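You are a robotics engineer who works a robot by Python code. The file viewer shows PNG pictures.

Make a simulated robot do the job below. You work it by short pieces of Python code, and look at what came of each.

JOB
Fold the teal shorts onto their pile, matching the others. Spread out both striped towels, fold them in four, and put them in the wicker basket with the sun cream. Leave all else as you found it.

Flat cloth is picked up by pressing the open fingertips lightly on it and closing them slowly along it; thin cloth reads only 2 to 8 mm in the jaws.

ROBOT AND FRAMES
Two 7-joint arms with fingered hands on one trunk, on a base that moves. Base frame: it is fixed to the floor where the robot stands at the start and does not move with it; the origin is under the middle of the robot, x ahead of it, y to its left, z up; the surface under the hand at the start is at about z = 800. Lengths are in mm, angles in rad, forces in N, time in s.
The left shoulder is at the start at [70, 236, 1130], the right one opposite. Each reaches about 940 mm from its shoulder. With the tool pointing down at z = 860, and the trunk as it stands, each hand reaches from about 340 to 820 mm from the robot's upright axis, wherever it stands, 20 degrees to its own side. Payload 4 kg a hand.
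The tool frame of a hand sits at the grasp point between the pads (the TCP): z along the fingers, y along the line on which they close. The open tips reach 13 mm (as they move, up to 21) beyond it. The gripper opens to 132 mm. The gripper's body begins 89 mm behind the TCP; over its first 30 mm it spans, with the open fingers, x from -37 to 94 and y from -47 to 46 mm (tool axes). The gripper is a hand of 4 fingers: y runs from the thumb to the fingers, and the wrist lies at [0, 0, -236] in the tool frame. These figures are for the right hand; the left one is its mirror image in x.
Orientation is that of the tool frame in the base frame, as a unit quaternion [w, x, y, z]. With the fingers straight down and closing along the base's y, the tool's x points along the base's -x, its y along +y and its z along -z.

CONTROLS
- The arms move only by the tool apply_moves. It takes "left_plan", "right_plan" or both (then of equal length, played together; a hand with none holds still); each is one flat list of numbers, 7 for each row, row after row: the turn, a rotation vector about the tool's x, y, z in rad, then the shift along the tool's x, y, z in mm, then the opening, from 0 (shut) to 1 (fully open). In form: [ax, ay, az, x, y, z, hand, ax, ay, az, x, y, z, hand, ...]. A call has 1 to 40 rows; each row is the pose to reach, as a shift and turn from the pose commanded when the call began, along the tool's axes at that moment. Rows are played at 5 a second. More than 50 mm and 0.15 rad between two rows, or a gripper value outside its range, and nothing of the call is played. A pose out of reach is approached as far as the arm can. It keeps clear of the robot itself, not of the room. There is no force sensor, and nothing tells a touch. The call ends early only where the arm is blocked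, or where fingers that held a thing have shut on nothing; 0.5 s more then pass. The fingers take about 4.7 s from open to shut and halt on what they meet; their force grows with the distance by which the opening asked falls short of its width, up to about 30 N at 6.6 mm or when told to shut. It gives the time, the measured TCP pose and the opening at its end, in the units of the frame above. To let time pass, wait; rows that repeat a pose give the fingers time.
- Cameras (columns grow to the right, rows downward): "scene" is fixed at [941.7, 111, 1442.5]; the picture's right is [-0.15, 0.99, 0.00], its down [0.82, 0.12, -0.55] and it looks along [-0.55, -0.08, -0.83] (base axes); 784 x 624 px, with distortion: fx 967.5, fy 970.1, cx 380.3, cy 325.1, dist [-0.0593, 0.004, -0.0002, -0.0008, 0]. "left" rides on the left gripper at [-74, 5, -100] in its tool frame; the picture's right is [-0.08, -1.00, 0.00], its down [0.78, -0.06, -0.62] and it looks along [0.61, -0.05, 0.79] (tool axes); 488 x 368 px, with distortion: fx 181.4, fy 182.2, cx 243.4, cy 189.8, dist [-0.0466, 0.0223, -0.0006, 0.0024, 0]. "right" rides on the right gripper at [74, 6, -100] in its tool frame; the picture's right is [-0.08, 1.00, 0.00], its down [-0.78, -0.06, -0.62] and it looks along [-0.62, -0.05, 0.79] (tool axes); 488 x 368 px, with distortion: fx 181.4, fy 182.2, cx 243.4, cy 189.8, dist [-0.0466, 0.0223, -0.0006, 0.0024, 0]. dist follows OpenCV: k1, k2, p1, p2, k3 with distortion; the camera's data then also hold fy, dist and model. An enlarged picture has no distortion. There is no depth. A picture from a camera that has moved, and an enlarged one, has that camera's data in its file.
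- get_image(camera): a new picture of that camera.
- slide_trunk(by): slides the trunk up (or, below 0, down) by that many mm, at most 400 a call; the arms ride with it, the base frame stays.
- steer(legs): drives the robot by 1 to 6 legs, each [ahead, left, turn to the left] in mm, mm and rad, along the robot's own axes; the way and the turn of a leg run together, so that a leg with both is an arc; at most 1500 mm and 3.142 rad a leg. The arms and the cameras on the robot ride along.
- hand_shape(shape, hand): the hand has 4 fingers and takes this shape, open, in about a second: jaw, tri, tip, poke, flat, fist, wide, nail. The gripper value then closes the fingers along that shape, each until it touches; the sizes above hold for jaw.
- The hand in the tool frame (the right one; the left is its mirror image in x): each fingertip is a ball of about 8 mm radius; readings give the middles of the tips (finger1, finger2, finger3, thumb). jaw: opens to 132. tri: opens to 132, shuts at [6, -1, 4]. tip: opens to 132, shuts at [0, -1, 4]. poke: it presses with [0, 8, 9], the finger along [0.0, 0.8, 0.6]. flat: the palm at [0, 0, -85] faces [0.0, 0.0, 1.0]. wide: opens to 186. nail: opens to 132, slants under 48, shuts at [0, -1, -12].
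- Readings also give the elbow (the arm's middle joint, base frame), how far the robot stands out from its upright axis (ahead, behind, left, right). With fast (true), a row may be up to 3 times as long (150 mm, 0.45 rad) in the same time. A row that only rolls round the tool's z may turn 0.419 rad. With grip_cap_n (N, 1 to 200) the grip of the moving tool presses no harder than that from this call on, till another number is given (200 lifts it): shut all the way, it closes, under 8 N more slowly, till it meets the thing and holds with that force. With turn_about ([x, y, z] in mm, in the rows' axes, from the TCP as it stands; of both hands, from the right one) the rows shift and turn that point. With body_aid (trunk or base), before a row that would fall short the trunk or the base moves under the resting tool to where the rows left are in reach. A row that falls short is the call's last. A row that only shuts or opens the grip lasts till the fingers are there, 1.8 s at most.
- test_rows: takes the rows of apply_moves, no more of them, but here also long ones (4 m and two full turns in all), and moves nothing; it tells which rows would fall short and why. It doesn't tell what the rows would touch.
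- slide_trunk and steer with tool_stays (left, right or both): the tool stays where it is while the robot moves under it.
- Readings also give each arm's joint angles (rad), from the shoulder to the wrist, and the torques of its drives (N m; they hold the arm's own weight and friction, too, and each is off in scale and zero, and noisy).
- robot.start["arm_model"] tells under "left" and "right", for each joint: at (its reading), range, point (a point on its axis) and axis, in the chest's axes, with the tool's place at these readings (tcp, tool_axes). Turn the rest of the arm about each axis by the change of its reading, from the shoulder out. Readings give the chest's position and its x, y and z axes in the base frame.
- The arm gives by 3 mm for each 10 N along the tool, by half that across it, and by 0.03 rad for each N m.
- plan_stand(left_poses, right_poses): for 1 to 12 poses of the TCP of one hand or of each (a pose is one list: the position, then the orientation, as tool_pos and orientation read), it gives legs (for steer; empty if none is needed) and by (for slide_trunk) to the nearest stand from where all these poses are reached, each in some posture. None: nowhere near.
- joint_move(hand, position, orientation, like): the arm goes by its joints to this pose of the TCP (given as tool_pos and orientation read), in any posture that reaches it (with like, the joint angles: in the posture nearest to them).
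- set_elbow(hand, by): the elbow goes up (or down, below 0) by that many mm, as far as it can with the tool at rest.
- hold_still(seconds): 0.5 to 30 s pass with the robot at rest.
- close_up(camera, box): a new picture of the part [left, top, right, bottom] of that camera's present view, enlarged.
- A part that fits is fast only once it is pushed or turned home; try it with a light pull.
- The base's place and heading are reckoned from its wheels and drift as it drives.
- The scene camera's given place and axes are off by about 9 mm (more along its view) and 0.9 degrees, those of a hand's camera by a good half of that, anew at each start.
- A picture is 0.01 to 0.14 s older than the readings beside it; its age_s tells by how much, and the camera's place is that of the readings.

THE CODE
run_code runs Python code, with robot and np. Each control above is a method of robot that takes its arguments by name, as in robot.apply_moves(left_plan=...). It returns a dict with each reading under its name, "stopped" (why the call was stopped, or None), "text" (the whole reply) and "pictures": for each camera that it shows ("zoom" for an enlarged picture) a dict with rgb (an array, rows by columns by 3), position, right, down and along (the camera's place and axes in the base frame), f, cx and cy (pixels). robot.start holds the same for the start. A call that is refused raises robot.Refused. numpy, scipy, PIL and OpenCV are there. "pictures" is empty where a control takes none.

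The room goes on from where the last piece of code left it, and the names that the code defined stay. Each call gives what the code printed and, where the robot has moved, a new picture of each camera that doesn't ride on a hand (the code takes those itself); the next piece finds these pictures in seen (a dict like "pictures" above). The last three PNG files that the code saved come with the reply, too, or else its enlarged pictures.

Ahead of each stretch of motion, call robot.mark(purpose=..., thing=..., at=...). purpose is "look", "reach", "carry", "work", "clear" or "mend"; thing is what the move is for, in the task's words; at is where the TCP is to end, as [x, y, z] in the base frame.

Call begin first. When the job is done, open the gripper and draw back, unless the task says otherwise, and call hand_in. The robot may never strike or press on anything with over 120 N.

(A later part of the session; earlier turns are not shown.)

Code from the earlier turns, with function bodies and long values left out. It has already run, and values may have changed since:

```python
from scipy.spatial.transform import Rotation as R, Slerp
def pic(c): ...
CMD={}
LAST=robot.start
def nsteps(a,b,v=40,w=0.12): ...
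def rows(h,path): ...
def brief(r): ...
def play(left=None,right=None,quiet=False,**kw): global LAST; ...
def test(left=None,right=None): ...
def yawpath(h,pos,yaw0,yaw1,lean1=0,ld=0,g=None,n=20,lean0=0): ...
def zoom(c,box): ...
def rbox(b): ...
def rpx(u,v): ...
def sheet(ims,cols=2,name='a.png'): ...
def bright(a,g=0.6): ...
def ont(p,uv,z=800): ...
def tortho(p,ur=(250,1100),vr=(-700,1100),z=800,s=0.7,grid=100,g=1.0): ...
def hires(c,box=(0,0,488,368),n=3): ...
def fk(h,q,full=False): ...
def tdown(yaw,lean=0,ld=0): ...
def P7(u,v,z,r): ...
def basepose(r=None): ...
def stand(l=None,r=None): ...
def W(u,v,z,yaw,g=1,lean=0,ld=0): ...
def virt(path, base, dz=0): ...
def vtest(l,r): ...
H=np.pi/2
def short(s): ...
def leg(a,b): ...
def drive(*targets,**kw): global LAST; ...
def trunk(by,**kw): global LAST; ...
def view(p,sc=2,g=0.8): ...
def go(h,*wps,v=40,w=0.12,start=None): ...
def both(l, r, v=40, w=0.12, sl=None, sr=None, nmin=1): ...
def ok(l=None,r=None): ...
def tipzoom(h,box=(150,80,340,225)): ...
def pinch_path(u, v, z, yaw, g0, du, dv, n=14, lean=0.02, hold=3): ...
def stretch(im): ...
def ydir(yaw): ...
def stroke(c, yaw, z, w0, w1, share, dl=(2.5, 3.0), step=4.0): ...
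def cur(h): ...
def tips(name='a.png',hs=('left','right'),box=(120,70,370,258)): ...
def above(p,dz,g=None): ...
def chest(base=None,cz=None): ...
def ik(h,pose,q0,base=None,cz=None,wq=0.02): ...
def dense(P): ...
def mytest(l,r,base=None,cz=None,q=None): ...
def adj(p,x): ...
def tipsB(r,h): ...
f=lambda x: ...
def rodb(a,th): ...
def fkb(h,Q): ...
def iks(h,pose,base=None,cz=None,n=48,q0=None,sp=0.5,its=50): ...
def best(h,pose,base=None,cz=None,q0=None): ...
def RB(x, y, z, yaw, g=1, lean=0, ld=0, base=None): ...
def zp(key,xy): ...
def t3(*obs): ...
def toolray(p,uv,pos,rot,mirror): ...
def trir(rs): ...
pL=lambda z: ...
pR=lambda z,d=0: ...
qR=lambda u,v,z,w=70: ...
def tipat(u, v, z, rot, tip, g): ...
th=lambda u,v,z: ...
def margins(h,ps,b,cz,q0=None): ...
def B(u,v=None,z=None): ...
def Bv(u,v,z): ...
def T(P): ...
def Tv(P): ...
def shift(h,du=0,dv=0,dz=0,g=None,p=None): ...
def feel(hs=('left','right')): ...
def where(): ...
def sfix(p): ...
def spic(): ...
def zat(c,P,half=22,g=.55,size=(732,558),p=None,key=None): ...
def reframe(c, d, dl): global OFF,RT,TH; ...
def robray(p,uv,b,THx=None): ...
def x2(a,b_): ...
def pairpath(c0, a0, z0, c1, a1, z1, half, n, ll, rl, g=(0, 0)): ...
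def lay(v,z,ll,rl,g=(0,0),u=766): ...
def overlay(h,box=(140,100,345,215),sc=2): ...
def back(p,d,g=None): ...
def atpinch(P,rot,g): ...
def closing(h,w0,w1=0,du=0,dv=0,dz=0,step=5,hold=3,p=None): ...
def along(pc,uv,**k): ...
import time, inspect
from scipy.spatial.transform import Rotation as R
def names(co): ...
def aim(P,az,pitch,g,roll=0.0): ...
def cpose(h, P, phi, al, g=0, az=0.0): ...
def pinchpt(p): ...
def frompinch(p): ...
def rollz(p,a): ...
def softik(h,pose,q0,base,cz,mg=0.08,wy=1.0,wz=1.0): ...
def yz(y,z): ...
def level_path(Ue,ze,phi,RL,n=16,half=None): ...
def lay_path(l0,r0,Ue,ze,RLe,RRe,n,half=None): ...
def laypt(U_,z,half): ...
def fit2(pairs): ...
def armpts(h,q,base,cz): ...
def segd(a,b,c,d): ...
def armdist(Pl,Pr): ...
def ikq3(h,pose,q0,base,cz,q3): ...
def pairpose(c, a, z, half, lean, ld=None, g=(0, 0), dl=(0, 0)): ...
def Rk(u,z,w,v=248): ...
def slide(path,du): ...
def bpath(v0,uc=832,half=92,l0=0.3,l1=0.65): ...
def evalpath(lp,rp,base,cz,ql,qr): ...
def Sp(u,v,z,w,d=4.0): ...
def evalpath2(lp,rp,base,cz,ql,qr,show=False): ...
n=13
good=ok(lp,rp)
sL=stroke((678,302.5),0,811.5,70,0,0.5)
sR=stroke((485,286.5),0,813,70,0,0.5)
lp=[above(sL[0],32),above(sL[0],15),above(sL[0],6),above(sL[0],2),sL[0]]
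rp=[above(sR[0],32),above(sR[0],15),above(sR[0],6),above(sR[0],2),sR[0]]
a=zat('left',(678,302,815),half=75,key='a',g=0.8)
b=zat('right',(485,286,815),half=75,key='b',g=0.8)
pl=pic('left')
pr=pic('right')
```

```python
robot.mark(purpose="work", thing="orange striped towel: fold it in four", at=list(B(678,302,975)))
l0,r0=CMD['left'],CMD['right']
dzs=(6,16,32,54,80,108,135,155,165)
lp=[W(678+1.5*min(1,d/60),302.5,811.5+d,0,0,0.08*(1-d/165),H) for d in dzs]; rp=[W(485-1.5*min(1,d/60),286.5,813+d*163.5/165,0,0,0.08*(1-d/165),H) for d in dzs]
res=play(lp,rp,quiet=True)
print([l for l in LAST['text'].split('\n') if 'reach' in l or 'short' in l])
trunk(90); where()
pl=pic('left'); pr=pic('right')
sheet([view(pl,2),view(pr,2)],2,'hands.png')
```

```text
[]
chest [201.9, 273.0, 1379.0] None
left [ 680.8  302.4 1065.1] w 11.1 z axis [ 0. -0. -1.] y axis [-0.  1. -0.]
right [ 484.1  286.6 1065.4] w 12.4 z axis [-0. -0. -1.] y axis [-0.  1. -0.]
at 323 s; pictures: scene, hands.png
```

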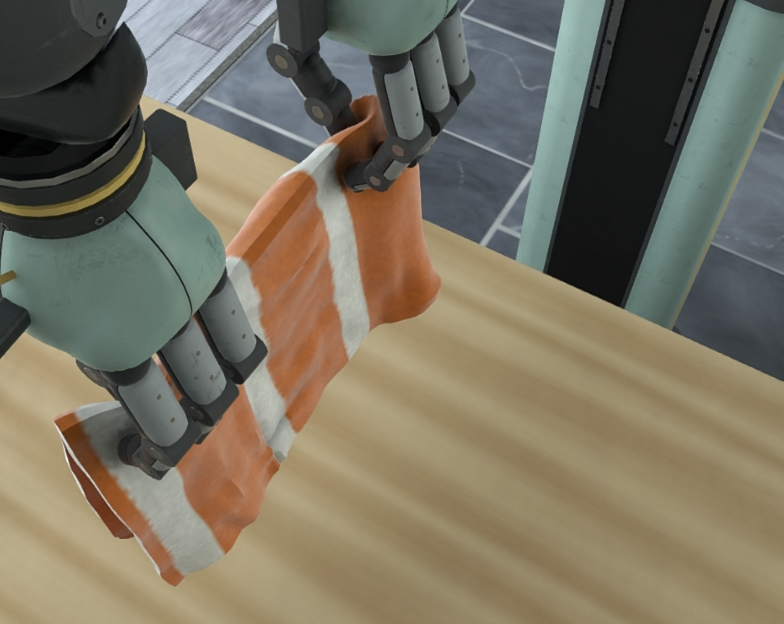

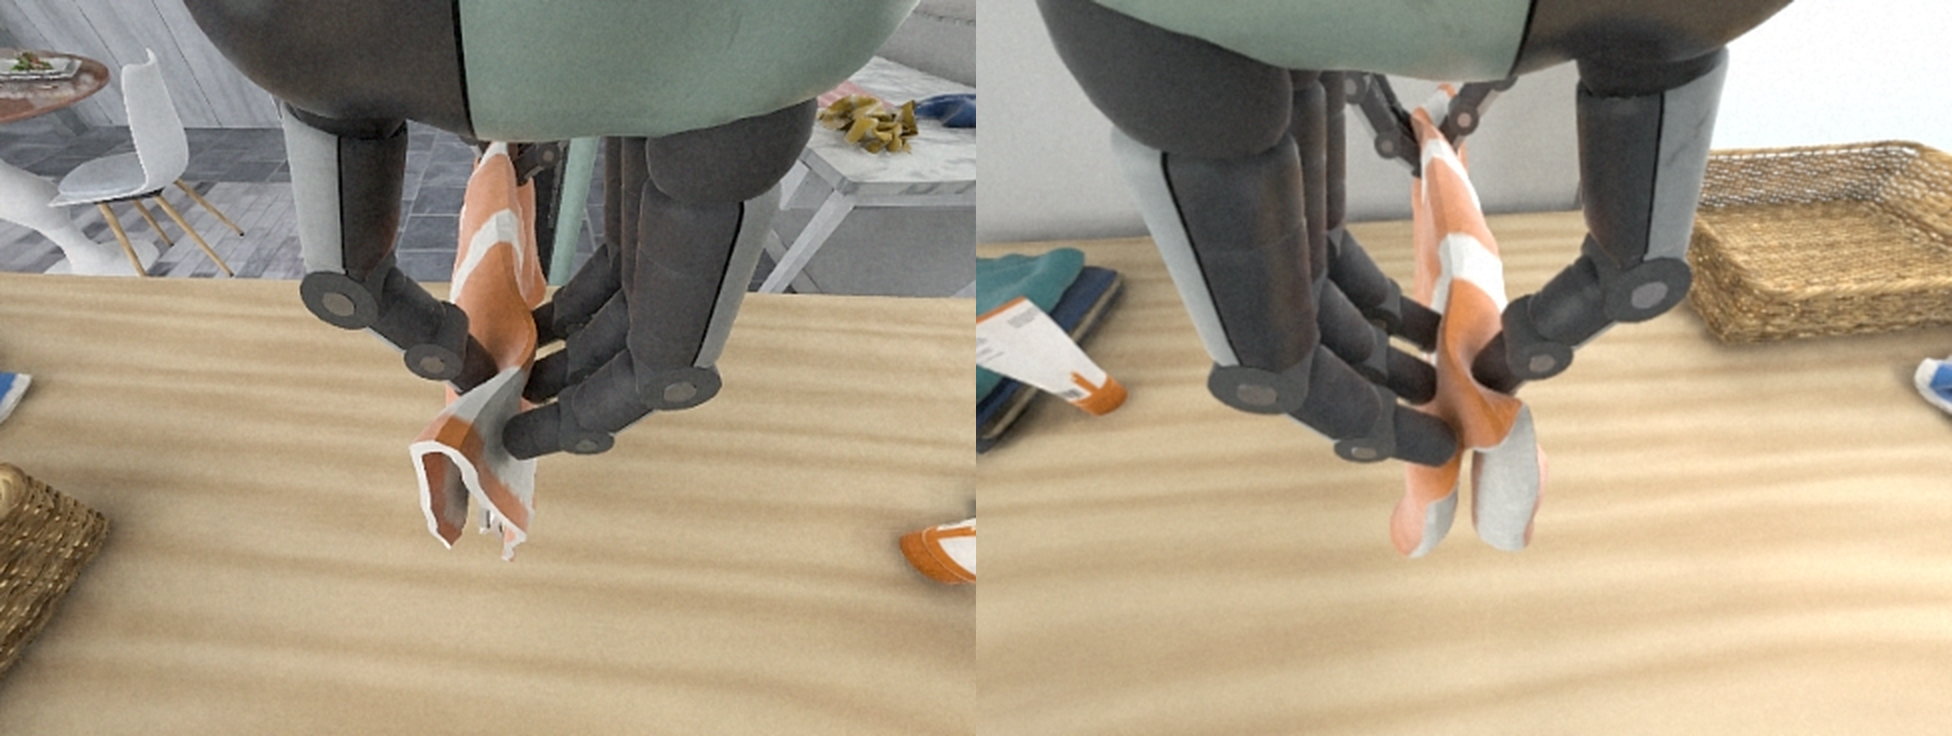

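```python
print('foot',np.round(ont(pr,rpx(1718-976,345),800)), np.round(ont(pr,rpx(1950-976,327),800)), 'table back',np.round(ont(pr,rpx(1500-976,214),800)),np.round(ont(pr,rpx(1100-976,240),800)))
print('front edge',[np.round(ont(pl,rpx(*xy),800)) for xy in ((100,275),(560,287),(900,296))])
robot.mark(purpose="carry", thing="orange striped towel into the wicker basket", at=list(B(930,-400,850)))
drive((245,-180,-0.6)); where()
time.sleep(1)
pl=pic('left'); pr=pic('right')
sheet([view(pl,2),view(pr,2)],2,'hands.png')
sheet([tortho([pl],(280,1100),(-680,0),800,1.1,50),tortho([pr],(280,1100),(-680,0),800,1.1,50)],2,'o.png')
```

```text
foot [[689. -73. 800.]] [[ 697. -414.  800.]] table back [[1022.  177.  800.]] [[994. 879. 800.]]
front edge [array([[ 358., -338.,  800.]]), array([[333., 382., 800.]]), array([[309., 895., 800.]])]
base [ 239.344 -175.05    -0.586] stopped None
left [ 747.5 -488.8 1065.6] w 7.7 z axis [-0. -0. -1.] y axis [ 0.48  0.87 -0.  ]
right [ 568.2 -406.8 1065.9] w 12.2 z axis [-0. -0. -1.] y axis [ 0.48  0.87 -0.  ]
at 328 s; pictures: scene, hands.png, o.png
```

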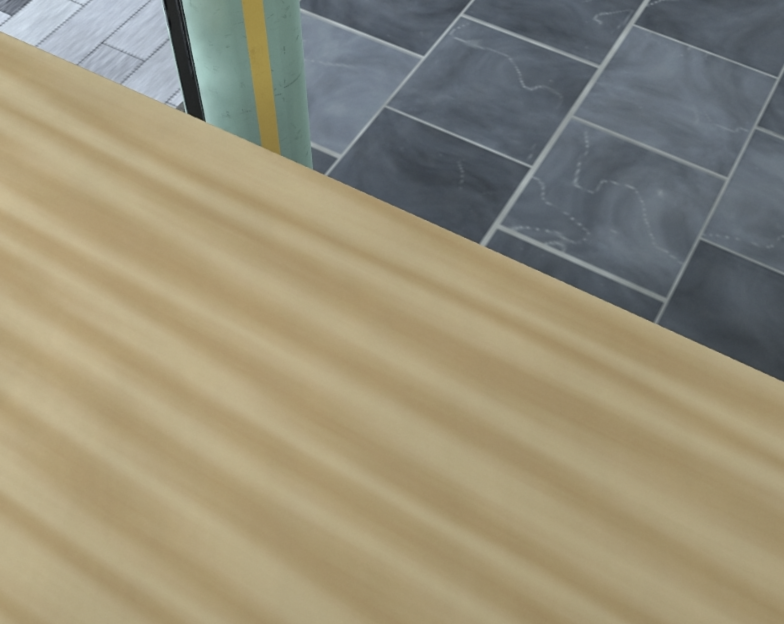

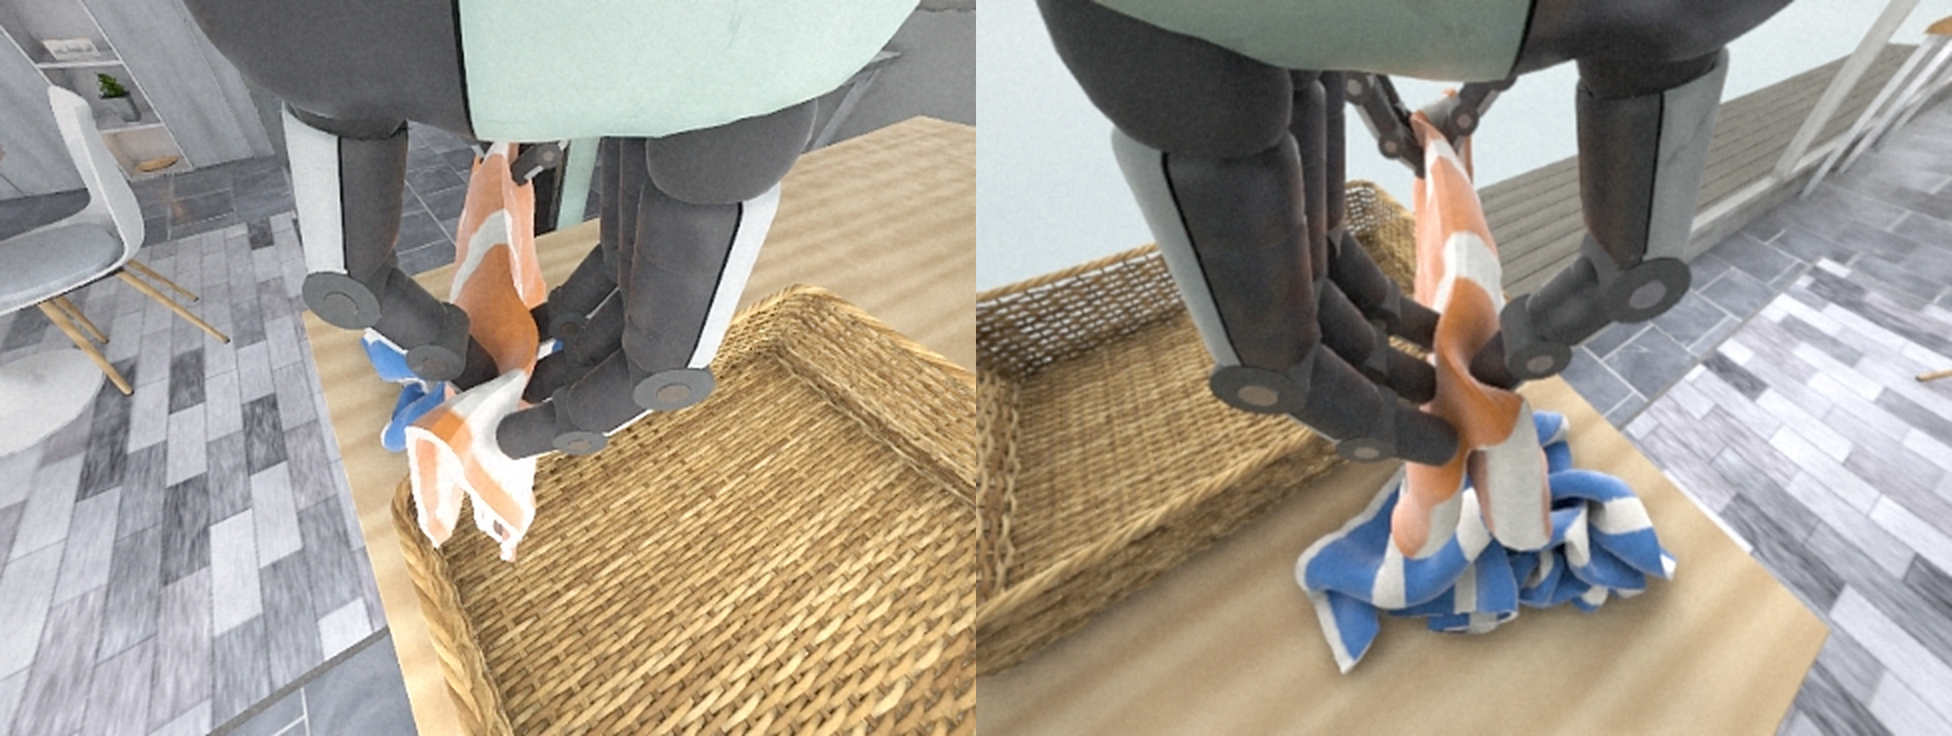

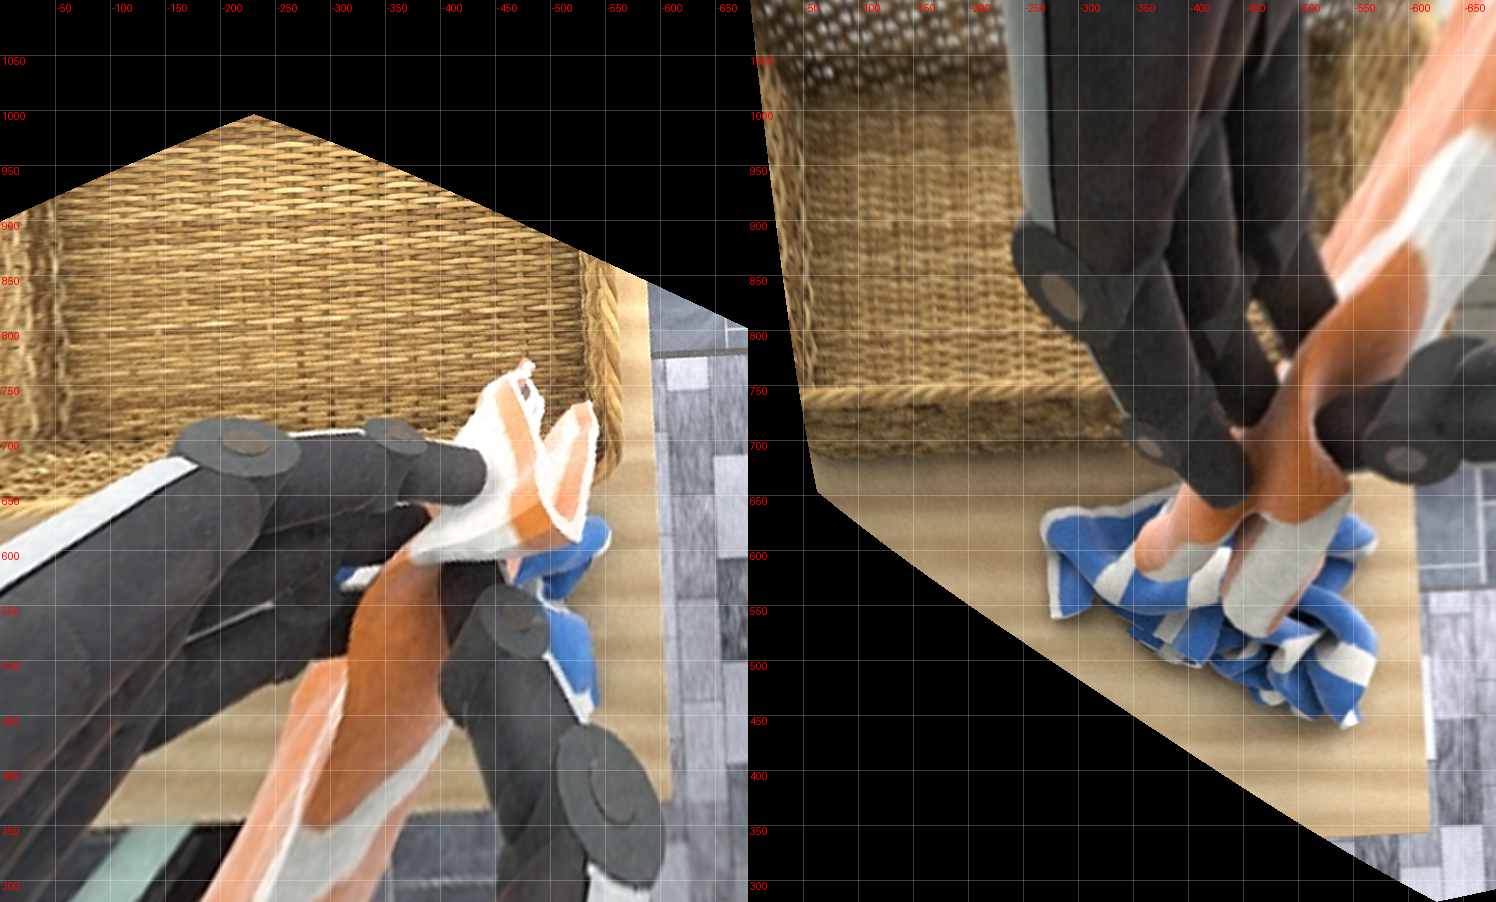

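```python
def bpose(uc,v,z,lean,a=0.04,half=96,tilt=0.18,g=0,dl=(0,13)):
    # pair along azimuth a, left far; hands lean toward -V side by `lean`, tilt toward +U by `tilt`
    e=np.array([np.cos(a),np.sin(a)]); c=np.array([uc,v],float)
    Q=R.from_rotvec(Bv(np.sin(a),-np.cos(a),0)*tilt)
    out=[]
    for p in (c+half*e+np.array(dl)/2,c-half*e-np.array(dl)/2):
        w=W(p[0],p[1],z,a,g,0,0)
        Ql=R.from_rotvec(Bv(-np.cos(a),-np.sin(a),0)*lean)
        out.append((w[0],Ql*Q*w[1],g))
    return out
a_,b_=bpose(860,-400,850,0.6); print(np.round(Tv(a_[1].apply([0,0,1])),2),np.round(Tv(a_[1].apply([0,1,0])),2))
key=[(-482,1050,0.15),(-482,960,0.25),(-435,922,0.42),(-364,848,0.65),(-325,865,0.55),(-310,930,0.3)]
P=[bpose(862-0.04*(v+480),v,z,ln,dl=(0,8)) for v,z,ln in key]
ql=np.array(LAST['left_joint angles']); qr=np.array(LAST['right_joint angles'])
for cz in (1379,1420):
  for b in [(239,-175,-0.586),(280,-205,-0.6),(280,-230,-0.55),(285,-180,-0.7)]:
    print(cz,b,evalpath2([p[0] for p in P],[p[1] for p in P],np.array(b),cz,ql,qr))
```

```text
[ 0.2  -0.55 -0.81] [-0.03  0.82 -0.56]
1379 (239, -175, -0.586) [0.0, 0.0, 149.62, 0.72, 0.77, 475.27]
1379 (280, -205, -0.6) [0.0, 0.0, 178.03, 1.15, 0.87, 432.82]
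1379 (280, -230, -0.55) [0.0, 0.0, 177.24, 1.18, 0.88, 433.07]
1379 (285, -180, -0.7) [0.0, 0.0, 183.25, 1.22, 0.91, 429.02]
1420 (239, -175, -0.586) [0.0, 0.04, 148.09, 0.66, 0.7, 469.53]
1420 (280, -205, -0.6) [0.0, 0.0, 177.95, 1.09, 0.79, 432.82]
1420 (280, -230, -0.55) [0.0, 0.0, 175.22, 1.12, 0.8, 433.07]
1420 (285, -180, -0.7) [0.0, 0.02, 181.88, 1.16, 0.83, 425.66]
at 328 s; pictures: none, as the robot has not moved
```

```python
UC=868
def bp_(v,z,ln,g=0): return bpose(UC-0.04*(v+480),v,z,ln,g=g,dl=(0,8))
def pairgo(c0,a0,c1,a1,n,fin):
    # swing the pair as one body from the present poses to the poses fin
    l0,r0=CMD['left'],CMD['right']; l1,r1=fin
    m0,m1=(l0[0]+r0[0])/2,(l1[0]+r1[0])/2; e0,e1=(l0[0]-r0[0])/2,(l1[0]-r1[0])/2
    sl=Slerp([0,1],R.concatenate([l0[1],l1[1]])); sr=Slerp([0,1],R.concatenate([r0[1],r1[1]]))
    lp,rp=[],[]
    for i in range(1,n+1):
        t=i/n; s=min(1,0.5*t+0.5*t*t*(3-2*t))
        e=e0+(e1-e0)*s; e*= (np.linalg.norm(e0)+(np.linalg.norm(e1)-np.linalg.norm(e0))*s)/np.linalg.norm(e)
        m=m0+(m1-m0)*s
        lp.append((m+e,sl(s),l1[2])); rp.append((m-e,sr(s),r1[2]))
    return lp,rp
lp,rp=pairgo(None,None,None,None,10,bp_(-478,1040,0.15))
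key=[(-480,1000,0.2),(-481,962,0.25),(-474,946,0.28),(-455,936,0.35),(-435,923,0.42),(-415,907,0.5),(-397,889,0.56),(-380,869,0.62),(-366,850,0.65)]
P=[bp_(*k) for k in key]
good=ok(lp+[p[0] for p in P],rp+[p[1] for p in P]); print(good,np.round(mytest(lp+[p[0] for p in P],rp+[p[1] for p in P])[0],1))
if good:
    res=play(lp,rp,quiet=True); where(); time.sleep(1)
    print([l for l in LAST['text'].split('\n') if 'reach' in l or 'short' in l])
    pl=pic('left'); pr=pic('right')
    sheet([view(pl,2),view(pr,2)],2,'hands.png')
    sheet([tortho([pl],(620,1100),(-680,-100),806,1.3,50),tortho([pr],(620,1100),(-680,-100),806,1.3,50)],2,'o.png')
```

```text
right hand would fall short: row 17, 18, 19 (row 17: the arm would meet the robot's body; short by 26.0 mm and 0.052 rad; the last pose is in reach with the trunk moved by -100.0 mm; with body_aid the robot looks for a place from which the rows are in reach)
False [  0.   0. 147. 404.]
at 328 s; pictures: scene
```

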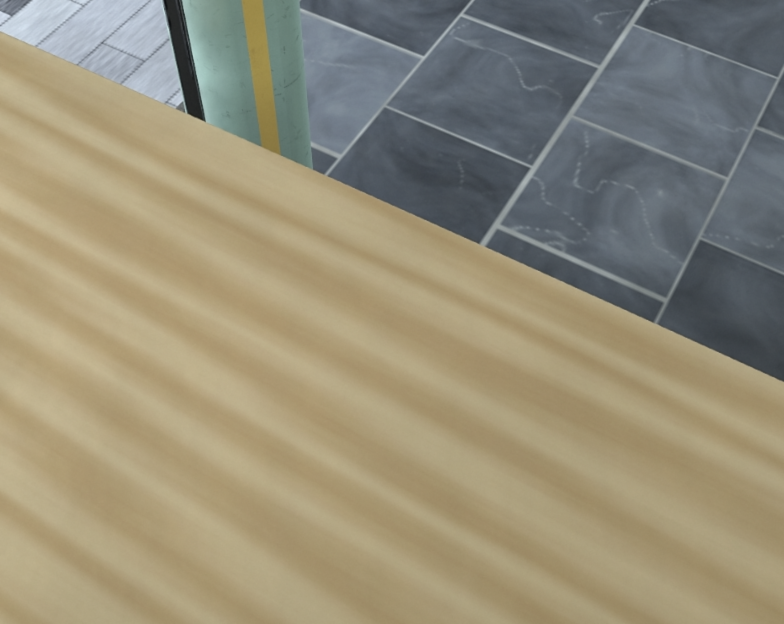

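```python
wd=[bp_(-360,851,0.65,0.25),bp_(-345,856,0.62,0.3),bp_(-330,872,0.55,0.3),bp_(-320,900,0.42,0.3),bp_(-318,935,0.3,0.3)]
fullL=[lp[-1]]+[p[0] for p in P+wd]; fullR=[rp[-1]]+[p[1] for p in P+wd]
b0=tuple(basepose())
for b,dz in [(b0,0),(b0,-50),(b0,-100),((270,-150,-0.55),0),((270,-150,-0.55),-50),((280,-130,-0.6),0),((280,-130,-0.6),-50),((280,-175,-0.45),0),((280,-175,-0.45),-50),((280,-120,-0.5),-50)]:
    try:
        s_=short(vtest(virt(fullL,b,dz),virt(fullR,b,dz)))
    except Exception as e: s_=str(e)
    print(np.round(b,2),dz,str(s_)[:260], evalpath2(fullL[::3],fullR[::3],np.array(b),1379+dz,ql,qr))
```

```text
[ 239.34 -175.05   -0.59] 0 right hand would fall short: row 8, 9, 10, 11, 12, 13, 14, 15 (row 8: the arm would meet the robot's body; short by 26.0 mm and 0.052 rad [0.0, 0.0, 147.26, 0.7, 0.76, 481.52]
[ 239.34 -175.05   -0.59] -50 right hand would fall short: row 8, 9, 10, 11, 12, 13, 14 (row 8: joint 2, 5 at its end (1 is at the shoulder); short by 10.0 mm and 0.035 rad [0.0, 0.03, 145.99, 0.73, 0.86, 481.52]
[ 239.34 -175.05   -0.59] -100 right hand would fall short: row 8, 9, 10, 11, 12, 13, 14 (row 8: joint 2, 5 at its end (1 is at the shoulder); short by 14.0 mm and 0.035 rad [0.0, 0.28, 140.3, 0.72, 1.13, 445.9]
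[ 270.   -150.     -0.55] 0 right hand would fall short: row 9, 10, 11, 12, 13 (row 9: the arm would meet the robot's body; short by 16.0 mm and 0.035 rad [0.0, 0.0, 147.71, 0.66, 0.7, 454.09]
[ 270.   -150.     -0.55] -50 right hand would fall short: row 10, 11, 12, 13 (row 10: joint 2, 5 at its end (1 is at the shoulder); short by 24.0 mm and 0.035 rad [0.0, 0.14, 146.89, 0.69, 1.1, 438.19]
[ 280.  -130.    -0.6] 0 right hand would fall short: row 9, 10, 11, 12 (row 9: the arm would meet the robot's body; short by 14.0 mm and 0.035 rad [0.0, 0.0, 155.64, 0.71, 0.73, 447.71]
[ 280.  -130.    -0.6] -50 right hand would fall short: row 10, 11, 12, 13 (row 10: joint 2, 5 at its end (1 is at the shoulder); short by 20.0 mm and 0.035 rad [0.0, 0.13, 154.32, 0.74, 1.1, 433.74]
[ 280.   -175.     -0.45] 0 right hand would fall short: row 9, 10, 11, 12, 13 (row 9: the arm would meet the robot's body; short by 4.0 mm and 0.017 rad [0.0, 0.1, 144.15, 0.66, 0.98, 430.79]
[ 280.   -175.     -0.45] -50 right hand would fall short: row 10, 11, 12, 13 (row 10: joint 2, 5 at its end (1 is at the shoulder); short by 13.0 mm and 0.017 rad [0.0, 0.13, 144.1, 0.7, 1.21, 430.88]
[ 280.  -120.    -0.5] -50 OK [0.0, 0.03, 121.03, 0.44, 1.14, 448.33]
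at 328 s; pictures: scene
```

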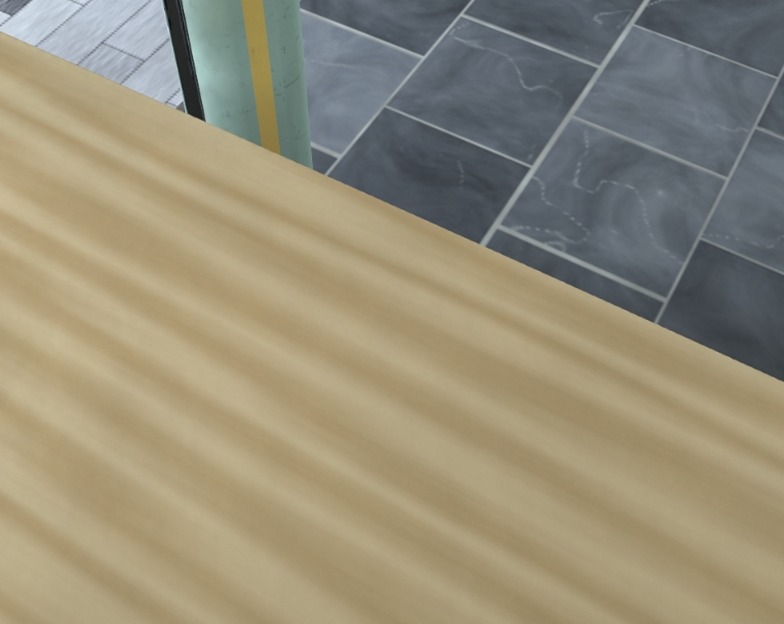

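```python
def fullpath(tilt,ls=1.0,dv=0):
    key=[(-478,1040,0.15),(-480,1000,0.2),(-481,962,0.25),(-474,946,0.28),(-455,936,0.35),(-435,923,0.42),(-415,907,0.5),(-397,889,0.56),(-380,869,0.62),(-366,850,0.65),(-360,851,0.65),(-345,856,0.6),(-330,872,0.5),(-322,900,0.38),(-320,935,0.25)]
    P=[bpose(UC-0.04*(v+dv+480),v+dv,z,ln*ls,tilt=tilt,dl=(0,8)) for v,z,ln in key]
    return [p[0] for p in P],[p[1] for p in P]
for tilt,ls in ((0.18,1.0),(0.28,1.0),(0.22,0.88)):
  fl,fr=fullpath(tilt,ls)
  for b,dz in [((285,-140,-0.48),-40),((285,-160,-0.42),-40),((280,-130,-0.53),-40),((265,-140,-0.48),-40)]:
    s_=short(vtest(virt(fl,b,dz),virt(fr,b,dz)))
    print(tilt,ls,np.round(b,2),dz,str(s_)[:130], evalpath2(fl[::3],fr[::3],np.array(b),1379+dz,ql,qr))
```

```text
0.18 1.0 [ 285.   -140.     -0.48] -40 OK [0.0, 0.06, 133.17, 0.56, 1.16, 439.86]
0.18 1.0 [ 285.   -160.     -0.42] -40 OK [0.0, 0.06, 130.2, 0.56, 1.2, 436.42]
0.18 1.0 [ 280.   -130.     -0.53] -40 right hand would fall short: row 10, 11, 12 (row 10: the arm would meet the robot's body; short by 6.0 mm and 0.0 rad [0.0, 0.07, 135.97, 0.57, 1.1, 444.77]
0.18 1.0 [ 265.   -140.     -0.48] -40 right hand would fall short: row 11 (row 11: the arm would meet the robot's body; short by 8.0 mm and 0.0 rad [0.0, 0.06, 114.49, 0.37, 1.05, 457.61]
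0.28 1.0 [ 285.   -140.     -0.48] -40 OK [0.0, 0.01, 153.51, 0.7, 1.21, 421.57]
0.28 1.0 [ 285.   -160.     -0.42] -40 OK [0.0, 0.02, 150.78, 0.7, 1.26, 417.68]
0.28 1.0 [ 280.   -130.     -0.53] -40 OK [0.0, 0.01, 156.11, 0.71, 1.14, 428.71]
0.28 1.0 [ 265.   -140.     -0.48] -40 OK [0.0, 0.0, 138.4, 0.56, 1.1, 441.11]
0.22 0.88 [ 285.   -140.     -0.48] -40 OK [0.0, 0.0, 137.47, 0.57, 1.23, 437.62]
0.22 0.88 [ 285.   -160.     -0.42] -40 OK [0.0, 0.0, 134.71, 0.58, 1.27, 433.41]
0.22 0.88 [ 280.   -130.     -0.53] -40 OK [0.0, 0.0, 140.35, 0.59, 1.15, 444.89]
0.22 0.88 [ 265.   -140.     -0.48] -40 OK [0.0, 0.0, 121.97, 0.46, 1.12, 457.1]
at 328 s; pictures: scene
```

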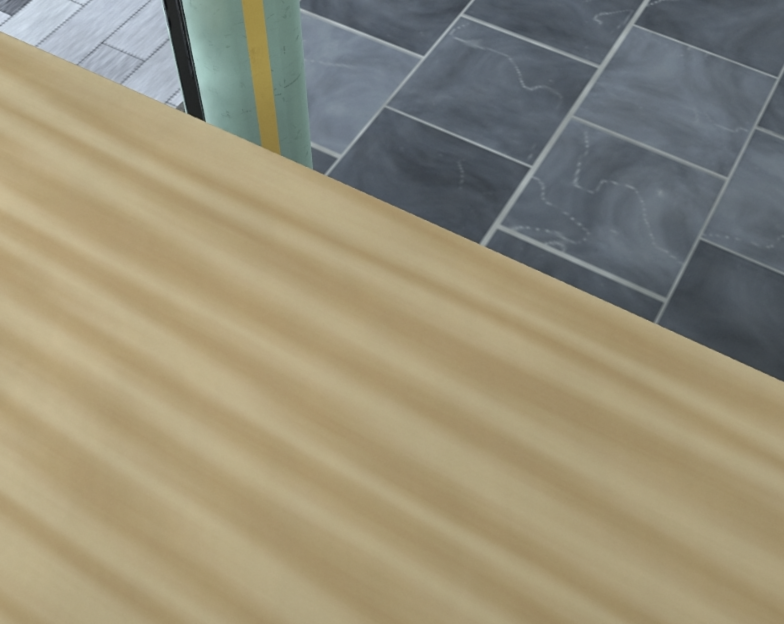

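```python
drive((282,-140,-0.47)); where()
def bp_(v,z,ln,g=0): return bpose(UC-0.04*(v+480),v,z,ln,g=g,tilt=0.23,dl=(0,8))
lp,rp=pairgo(None,None,None,None,9,bp_(-478,1050,0.15))
good=ok(lp,rp); print(good,np.round(mytest(lp,rp)[0],1))
if good:
    res=play(lp,rp,quiet=True)
    print([l for l in LAST['text'].split('\n') if 'reach' in l or 'short' in l])
    trunk(-35); where()
    pl=pic('left'); pr=pic('right')
    sheet([view(pl,2),view(pr,2)],2,'hands.png')
    sheet([tortho([pl],(620,1100),(-680,-100),806,1.3,50),tortho([pr],(620,1100),(-680,-100),806,1.3,50)],2,'o.png')
```

```text
base [ 286.998 -141.873   -0.475] stopped None
left [ 826.7 -388.8 1064.9] w 7.7 z axis [-0.   -0.01 -1.  ] y axis [ 0.38  0.92 -0.01]
right [ 639.1 -328.3 1065.8] w 12.1 z axis [-0.   -0.01 -1.  ] y axis [ 0.38  0.92 -0.01]
True [  0.   0. 147. 399.]
[]
chest [222.8, -237.6, 1344.4] None
left [ 960.9 -476.4 1017.3] w 7.5 z axis [ 0.24 -0.13 -0.96] y axis [-0.04  0.99 -0.15]
right [ 768.6 -488.1 1016.2] w 10.4 z axis [ 0.23 -0.14 -0.96] y axis [-0.03  0.99 -0.15]
at 334 s; pictures: scene, hands.png, o.png
```

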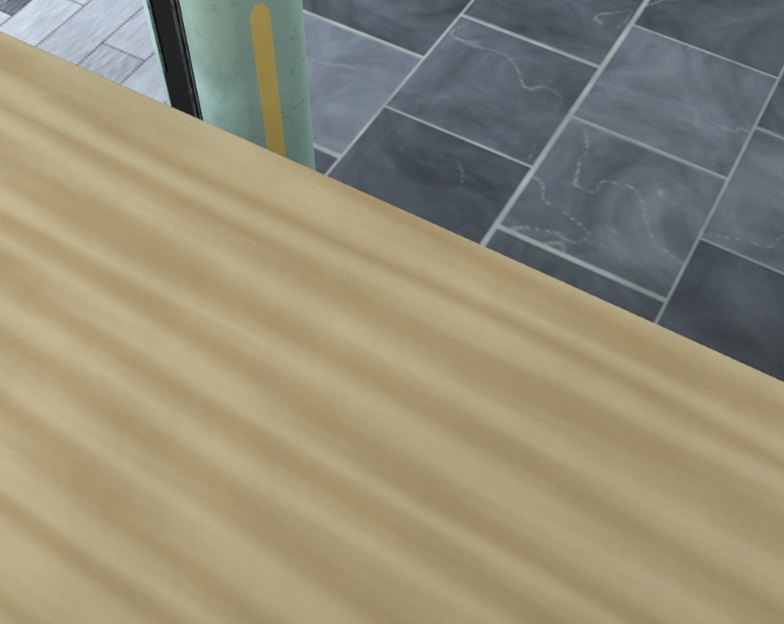

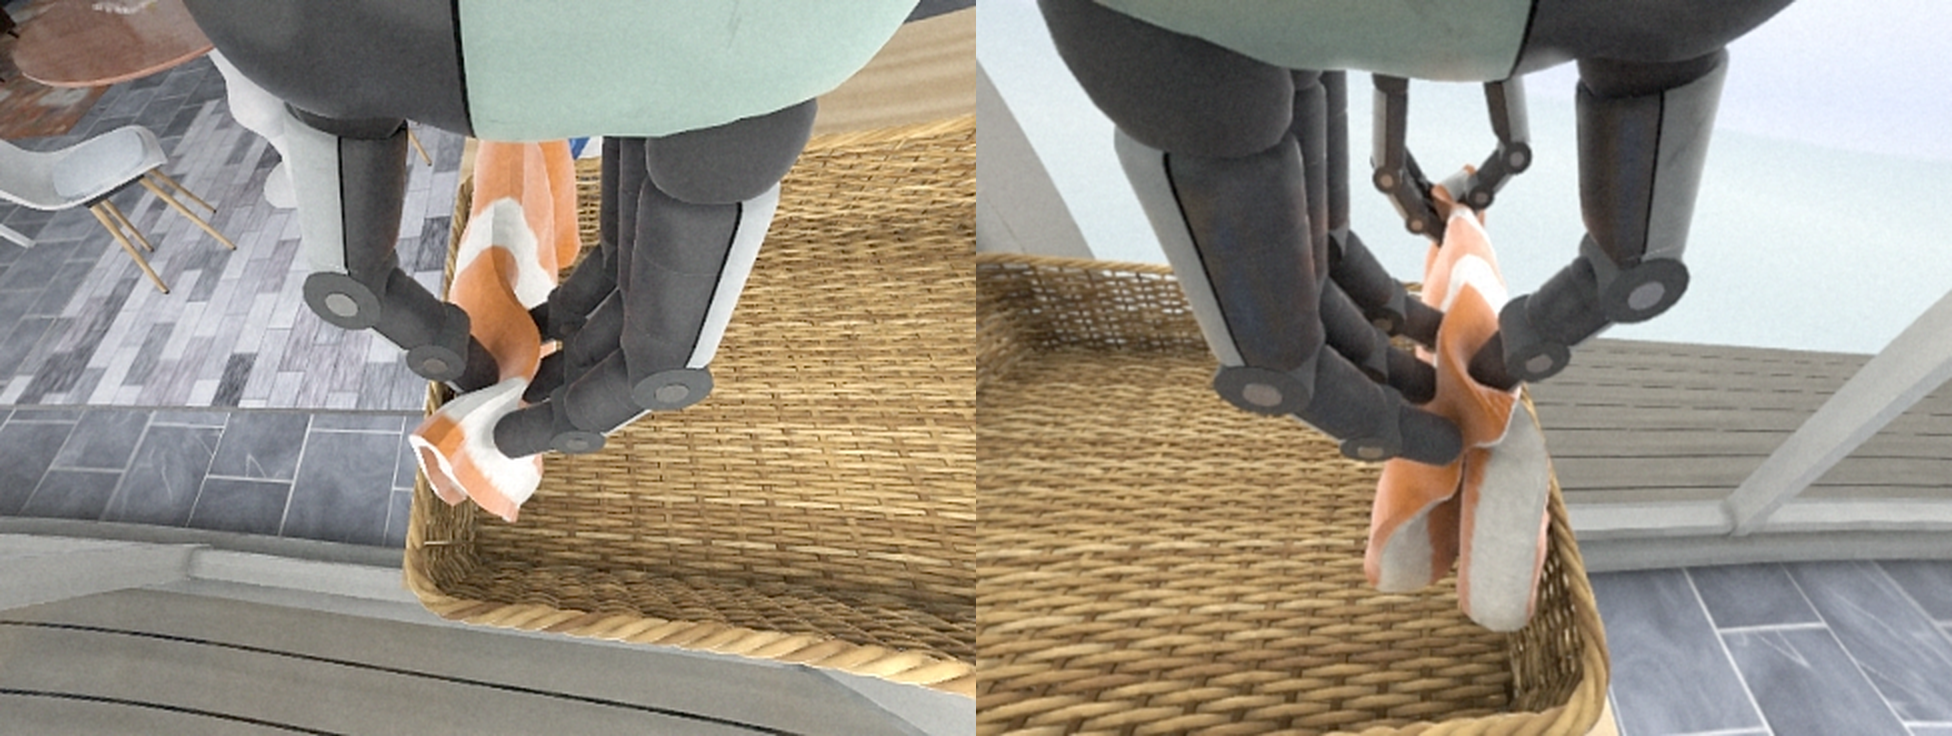

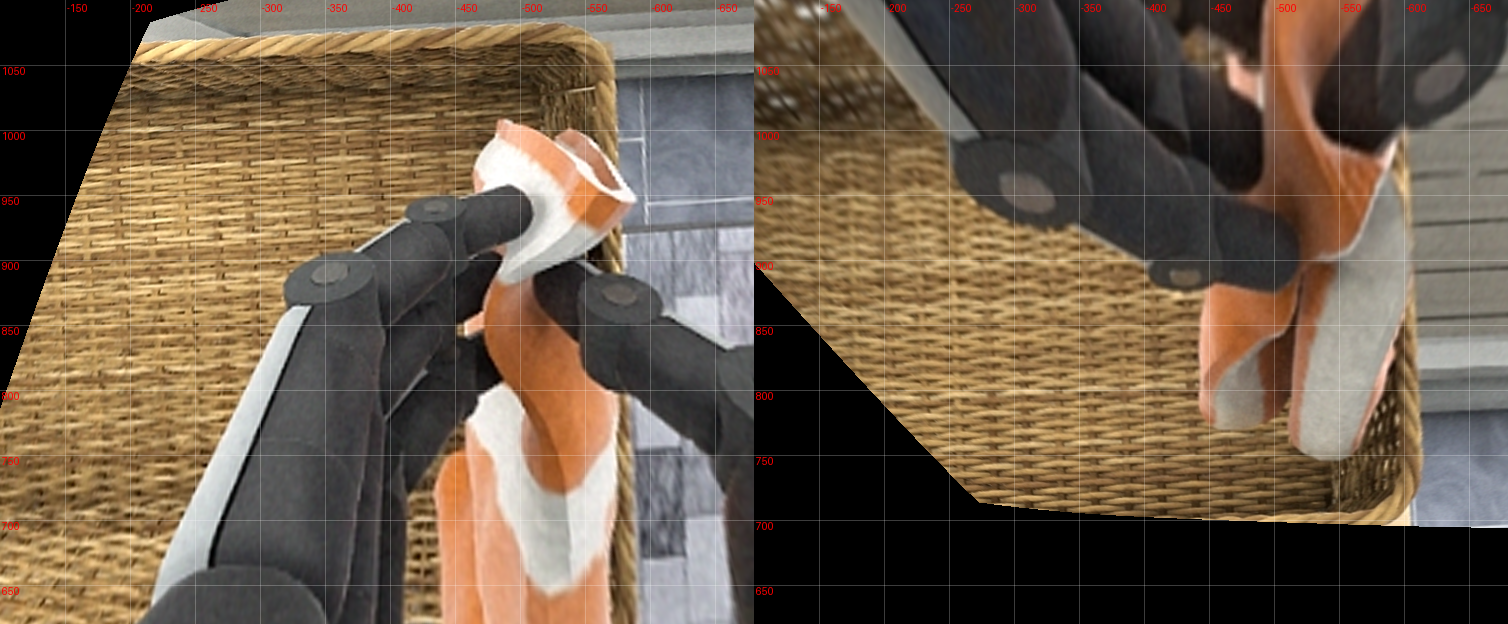

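```python
UC=873
def bp_(v,z,ln,g=0): return bpose(UC-0.055*(v+480),v,z,ln,a=0.05,g=g,tilt=0.23,dl=(0,8))
key=[(-468,998,0.17),(-464,976,0.2),(-462,956,0.24),(-455,942,0.29),(-440,932,0.36),(-423,919,0.43),(-406,903,0.5),(-390,886,0.56),(-374,868,0.62),(-360,850,0.65)]
P=[bp_(*k) for k in key]
good=ok([p[0] for p in P],[p[1] for p in P]); print(good)
if good:
    res=play([p[0] for p in P[:7]],[p[1] for p in P[:7]],quiet=True); feel()
    print([l for l in LAST['text'].split('\n') if 'reach' in l or 'short' in l])
    pl=pic('left'); pr=pic('right')
    sheet([view(pl,2),view(pr,2)],2,'hands.png')
```

```text
True
  left at [ 964.8 -397.2  903. ] err [ 0.6  5.2 -0.9] w 7.5 tips z [3.2 5.  4.1 1.6] y [ 6.7 14.3  6.4 -9.2] tq56 [1.21, -0.11]
  right at [ 773.  -414.8  903. ] err [ 0.6  1.6 -0.8] w 9.9 tips z [3.8 4.9 2.7 2. ] y [  9.6  14.2   8.1 -11. ] tq56 [-0.68, -0.33]
[]
at 338 s; pictures: scene, hands.png
```

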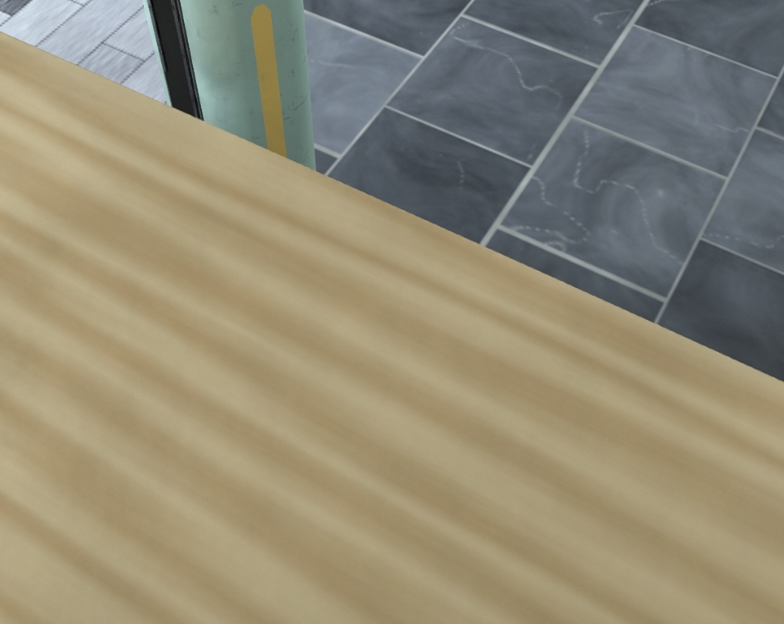

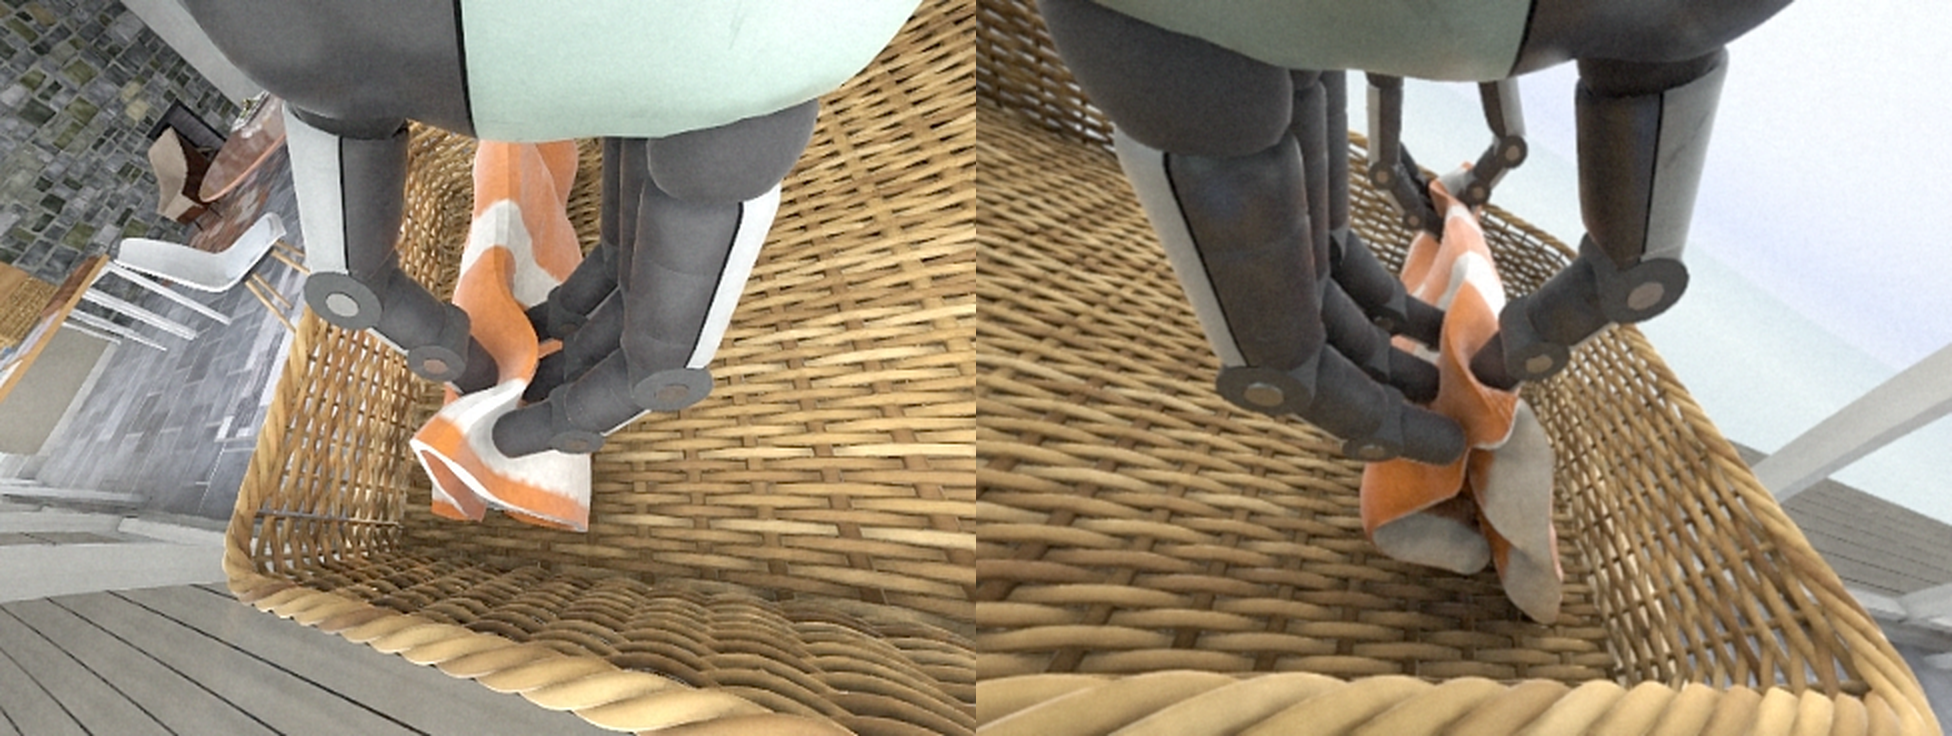

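```python
a=zat('left',(1000,-430,840),half=75,key='a',g=0.8); b=zat('right',(745,-450,840),half=75,key='b',g=0.7)
sheet([a,b],2,'z.png')
# floor height from overlap of the two cameras' views of the weave
import cv2
def orth(p,ur,vr,z): return cv2.cvtColor(np.array(tortho([p],ur,vr,z,1.5,5000).convert('RGB')),cv2.COLOR_RGB2GRAY).astype(np.float32)
print(np.round(T(pl['position'])),np.round(T(pr['position'])))
sheet([tortho([pl],(700,1060),(-560,-200),808,1.8,25),tortho([pr],(700,1060),(-560,-200),808,1.8,25)],2,'o.png')
```

```text
[1010. -330. 1000.] [ 676. -375.  971.]
at 338 s; pictures: z.png, o.png
```

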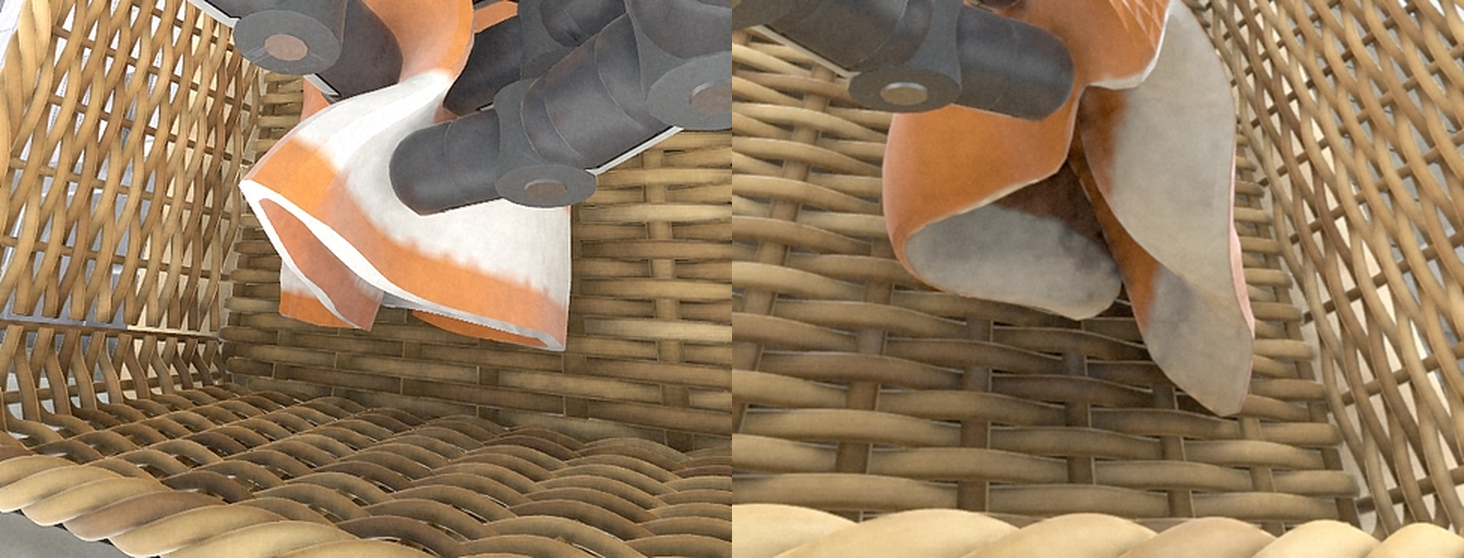

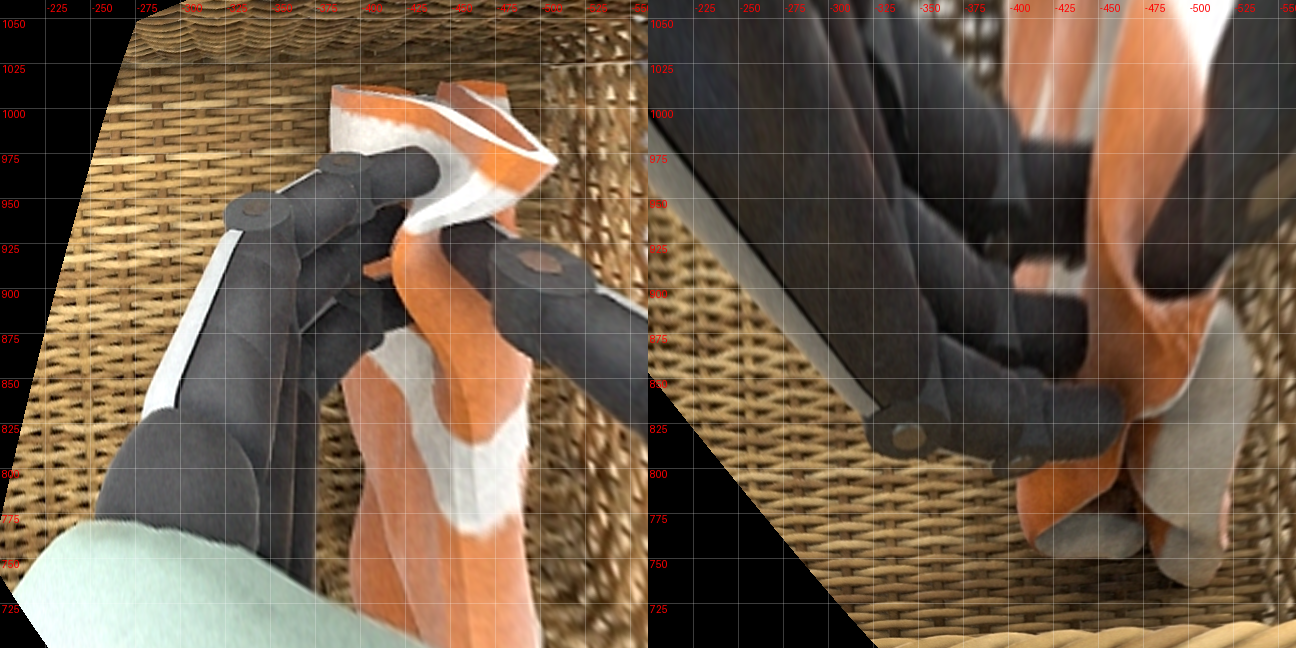

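```python
key=[(-390,892,0.54),(-372,880,0.58),(-355,868,0.61),(-341,858,0.63),(-333,851,0.64)]
P=[bp_(*k) for k in key]
wd=[bp_(-331,852,0.64,0.2),bp_(-322,855,0.6,0.28),bp_(-306,868,0.5,0.3),bp_(-298,895,0.36,0.3),bp_(-298,935,0.2,0.3)]
good=ok([p[0] for p in P],[p[1] for p in P]); print(good, ok([p[0] for p in P+wd],[p[1] for p in P+wd]))
if good:
    res=play([p[0] for p in P],[p[1] for p in P],quiet=True); feel()
    print([l for l in LAST['text'].split('\n') if 'reach' in l or 'short' in l])
    pl=pic('left'); pr=pic('right')
    sheet([view(pl,2),view(pr,2)],2,'hands.png')
    sheet([tortho([pl],(700,1060),(-560,-200),812,1.8,25),tortho([pr],(700,1060),(-560,-200),812,1.8,25)],2,'o.png')
```

```text
right hand would fall short: row 5 (row 5: the arm would meet the robot's body; short by 8.0 mm and 0.0 rad; another posture of the arm reaches the last pose; with body_aid the robot looks for a place from which the rows are in reach)
right hand would fall short: row 5, 6 (row 5: the arm would meet the robot's body; short by 8.0 mm and 0.0 rad; another posture of the arm reaches the last pose; with body_aid the robot looks for a place from which the rows are in reach)
False False
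at 338 s; pictures: scene
```

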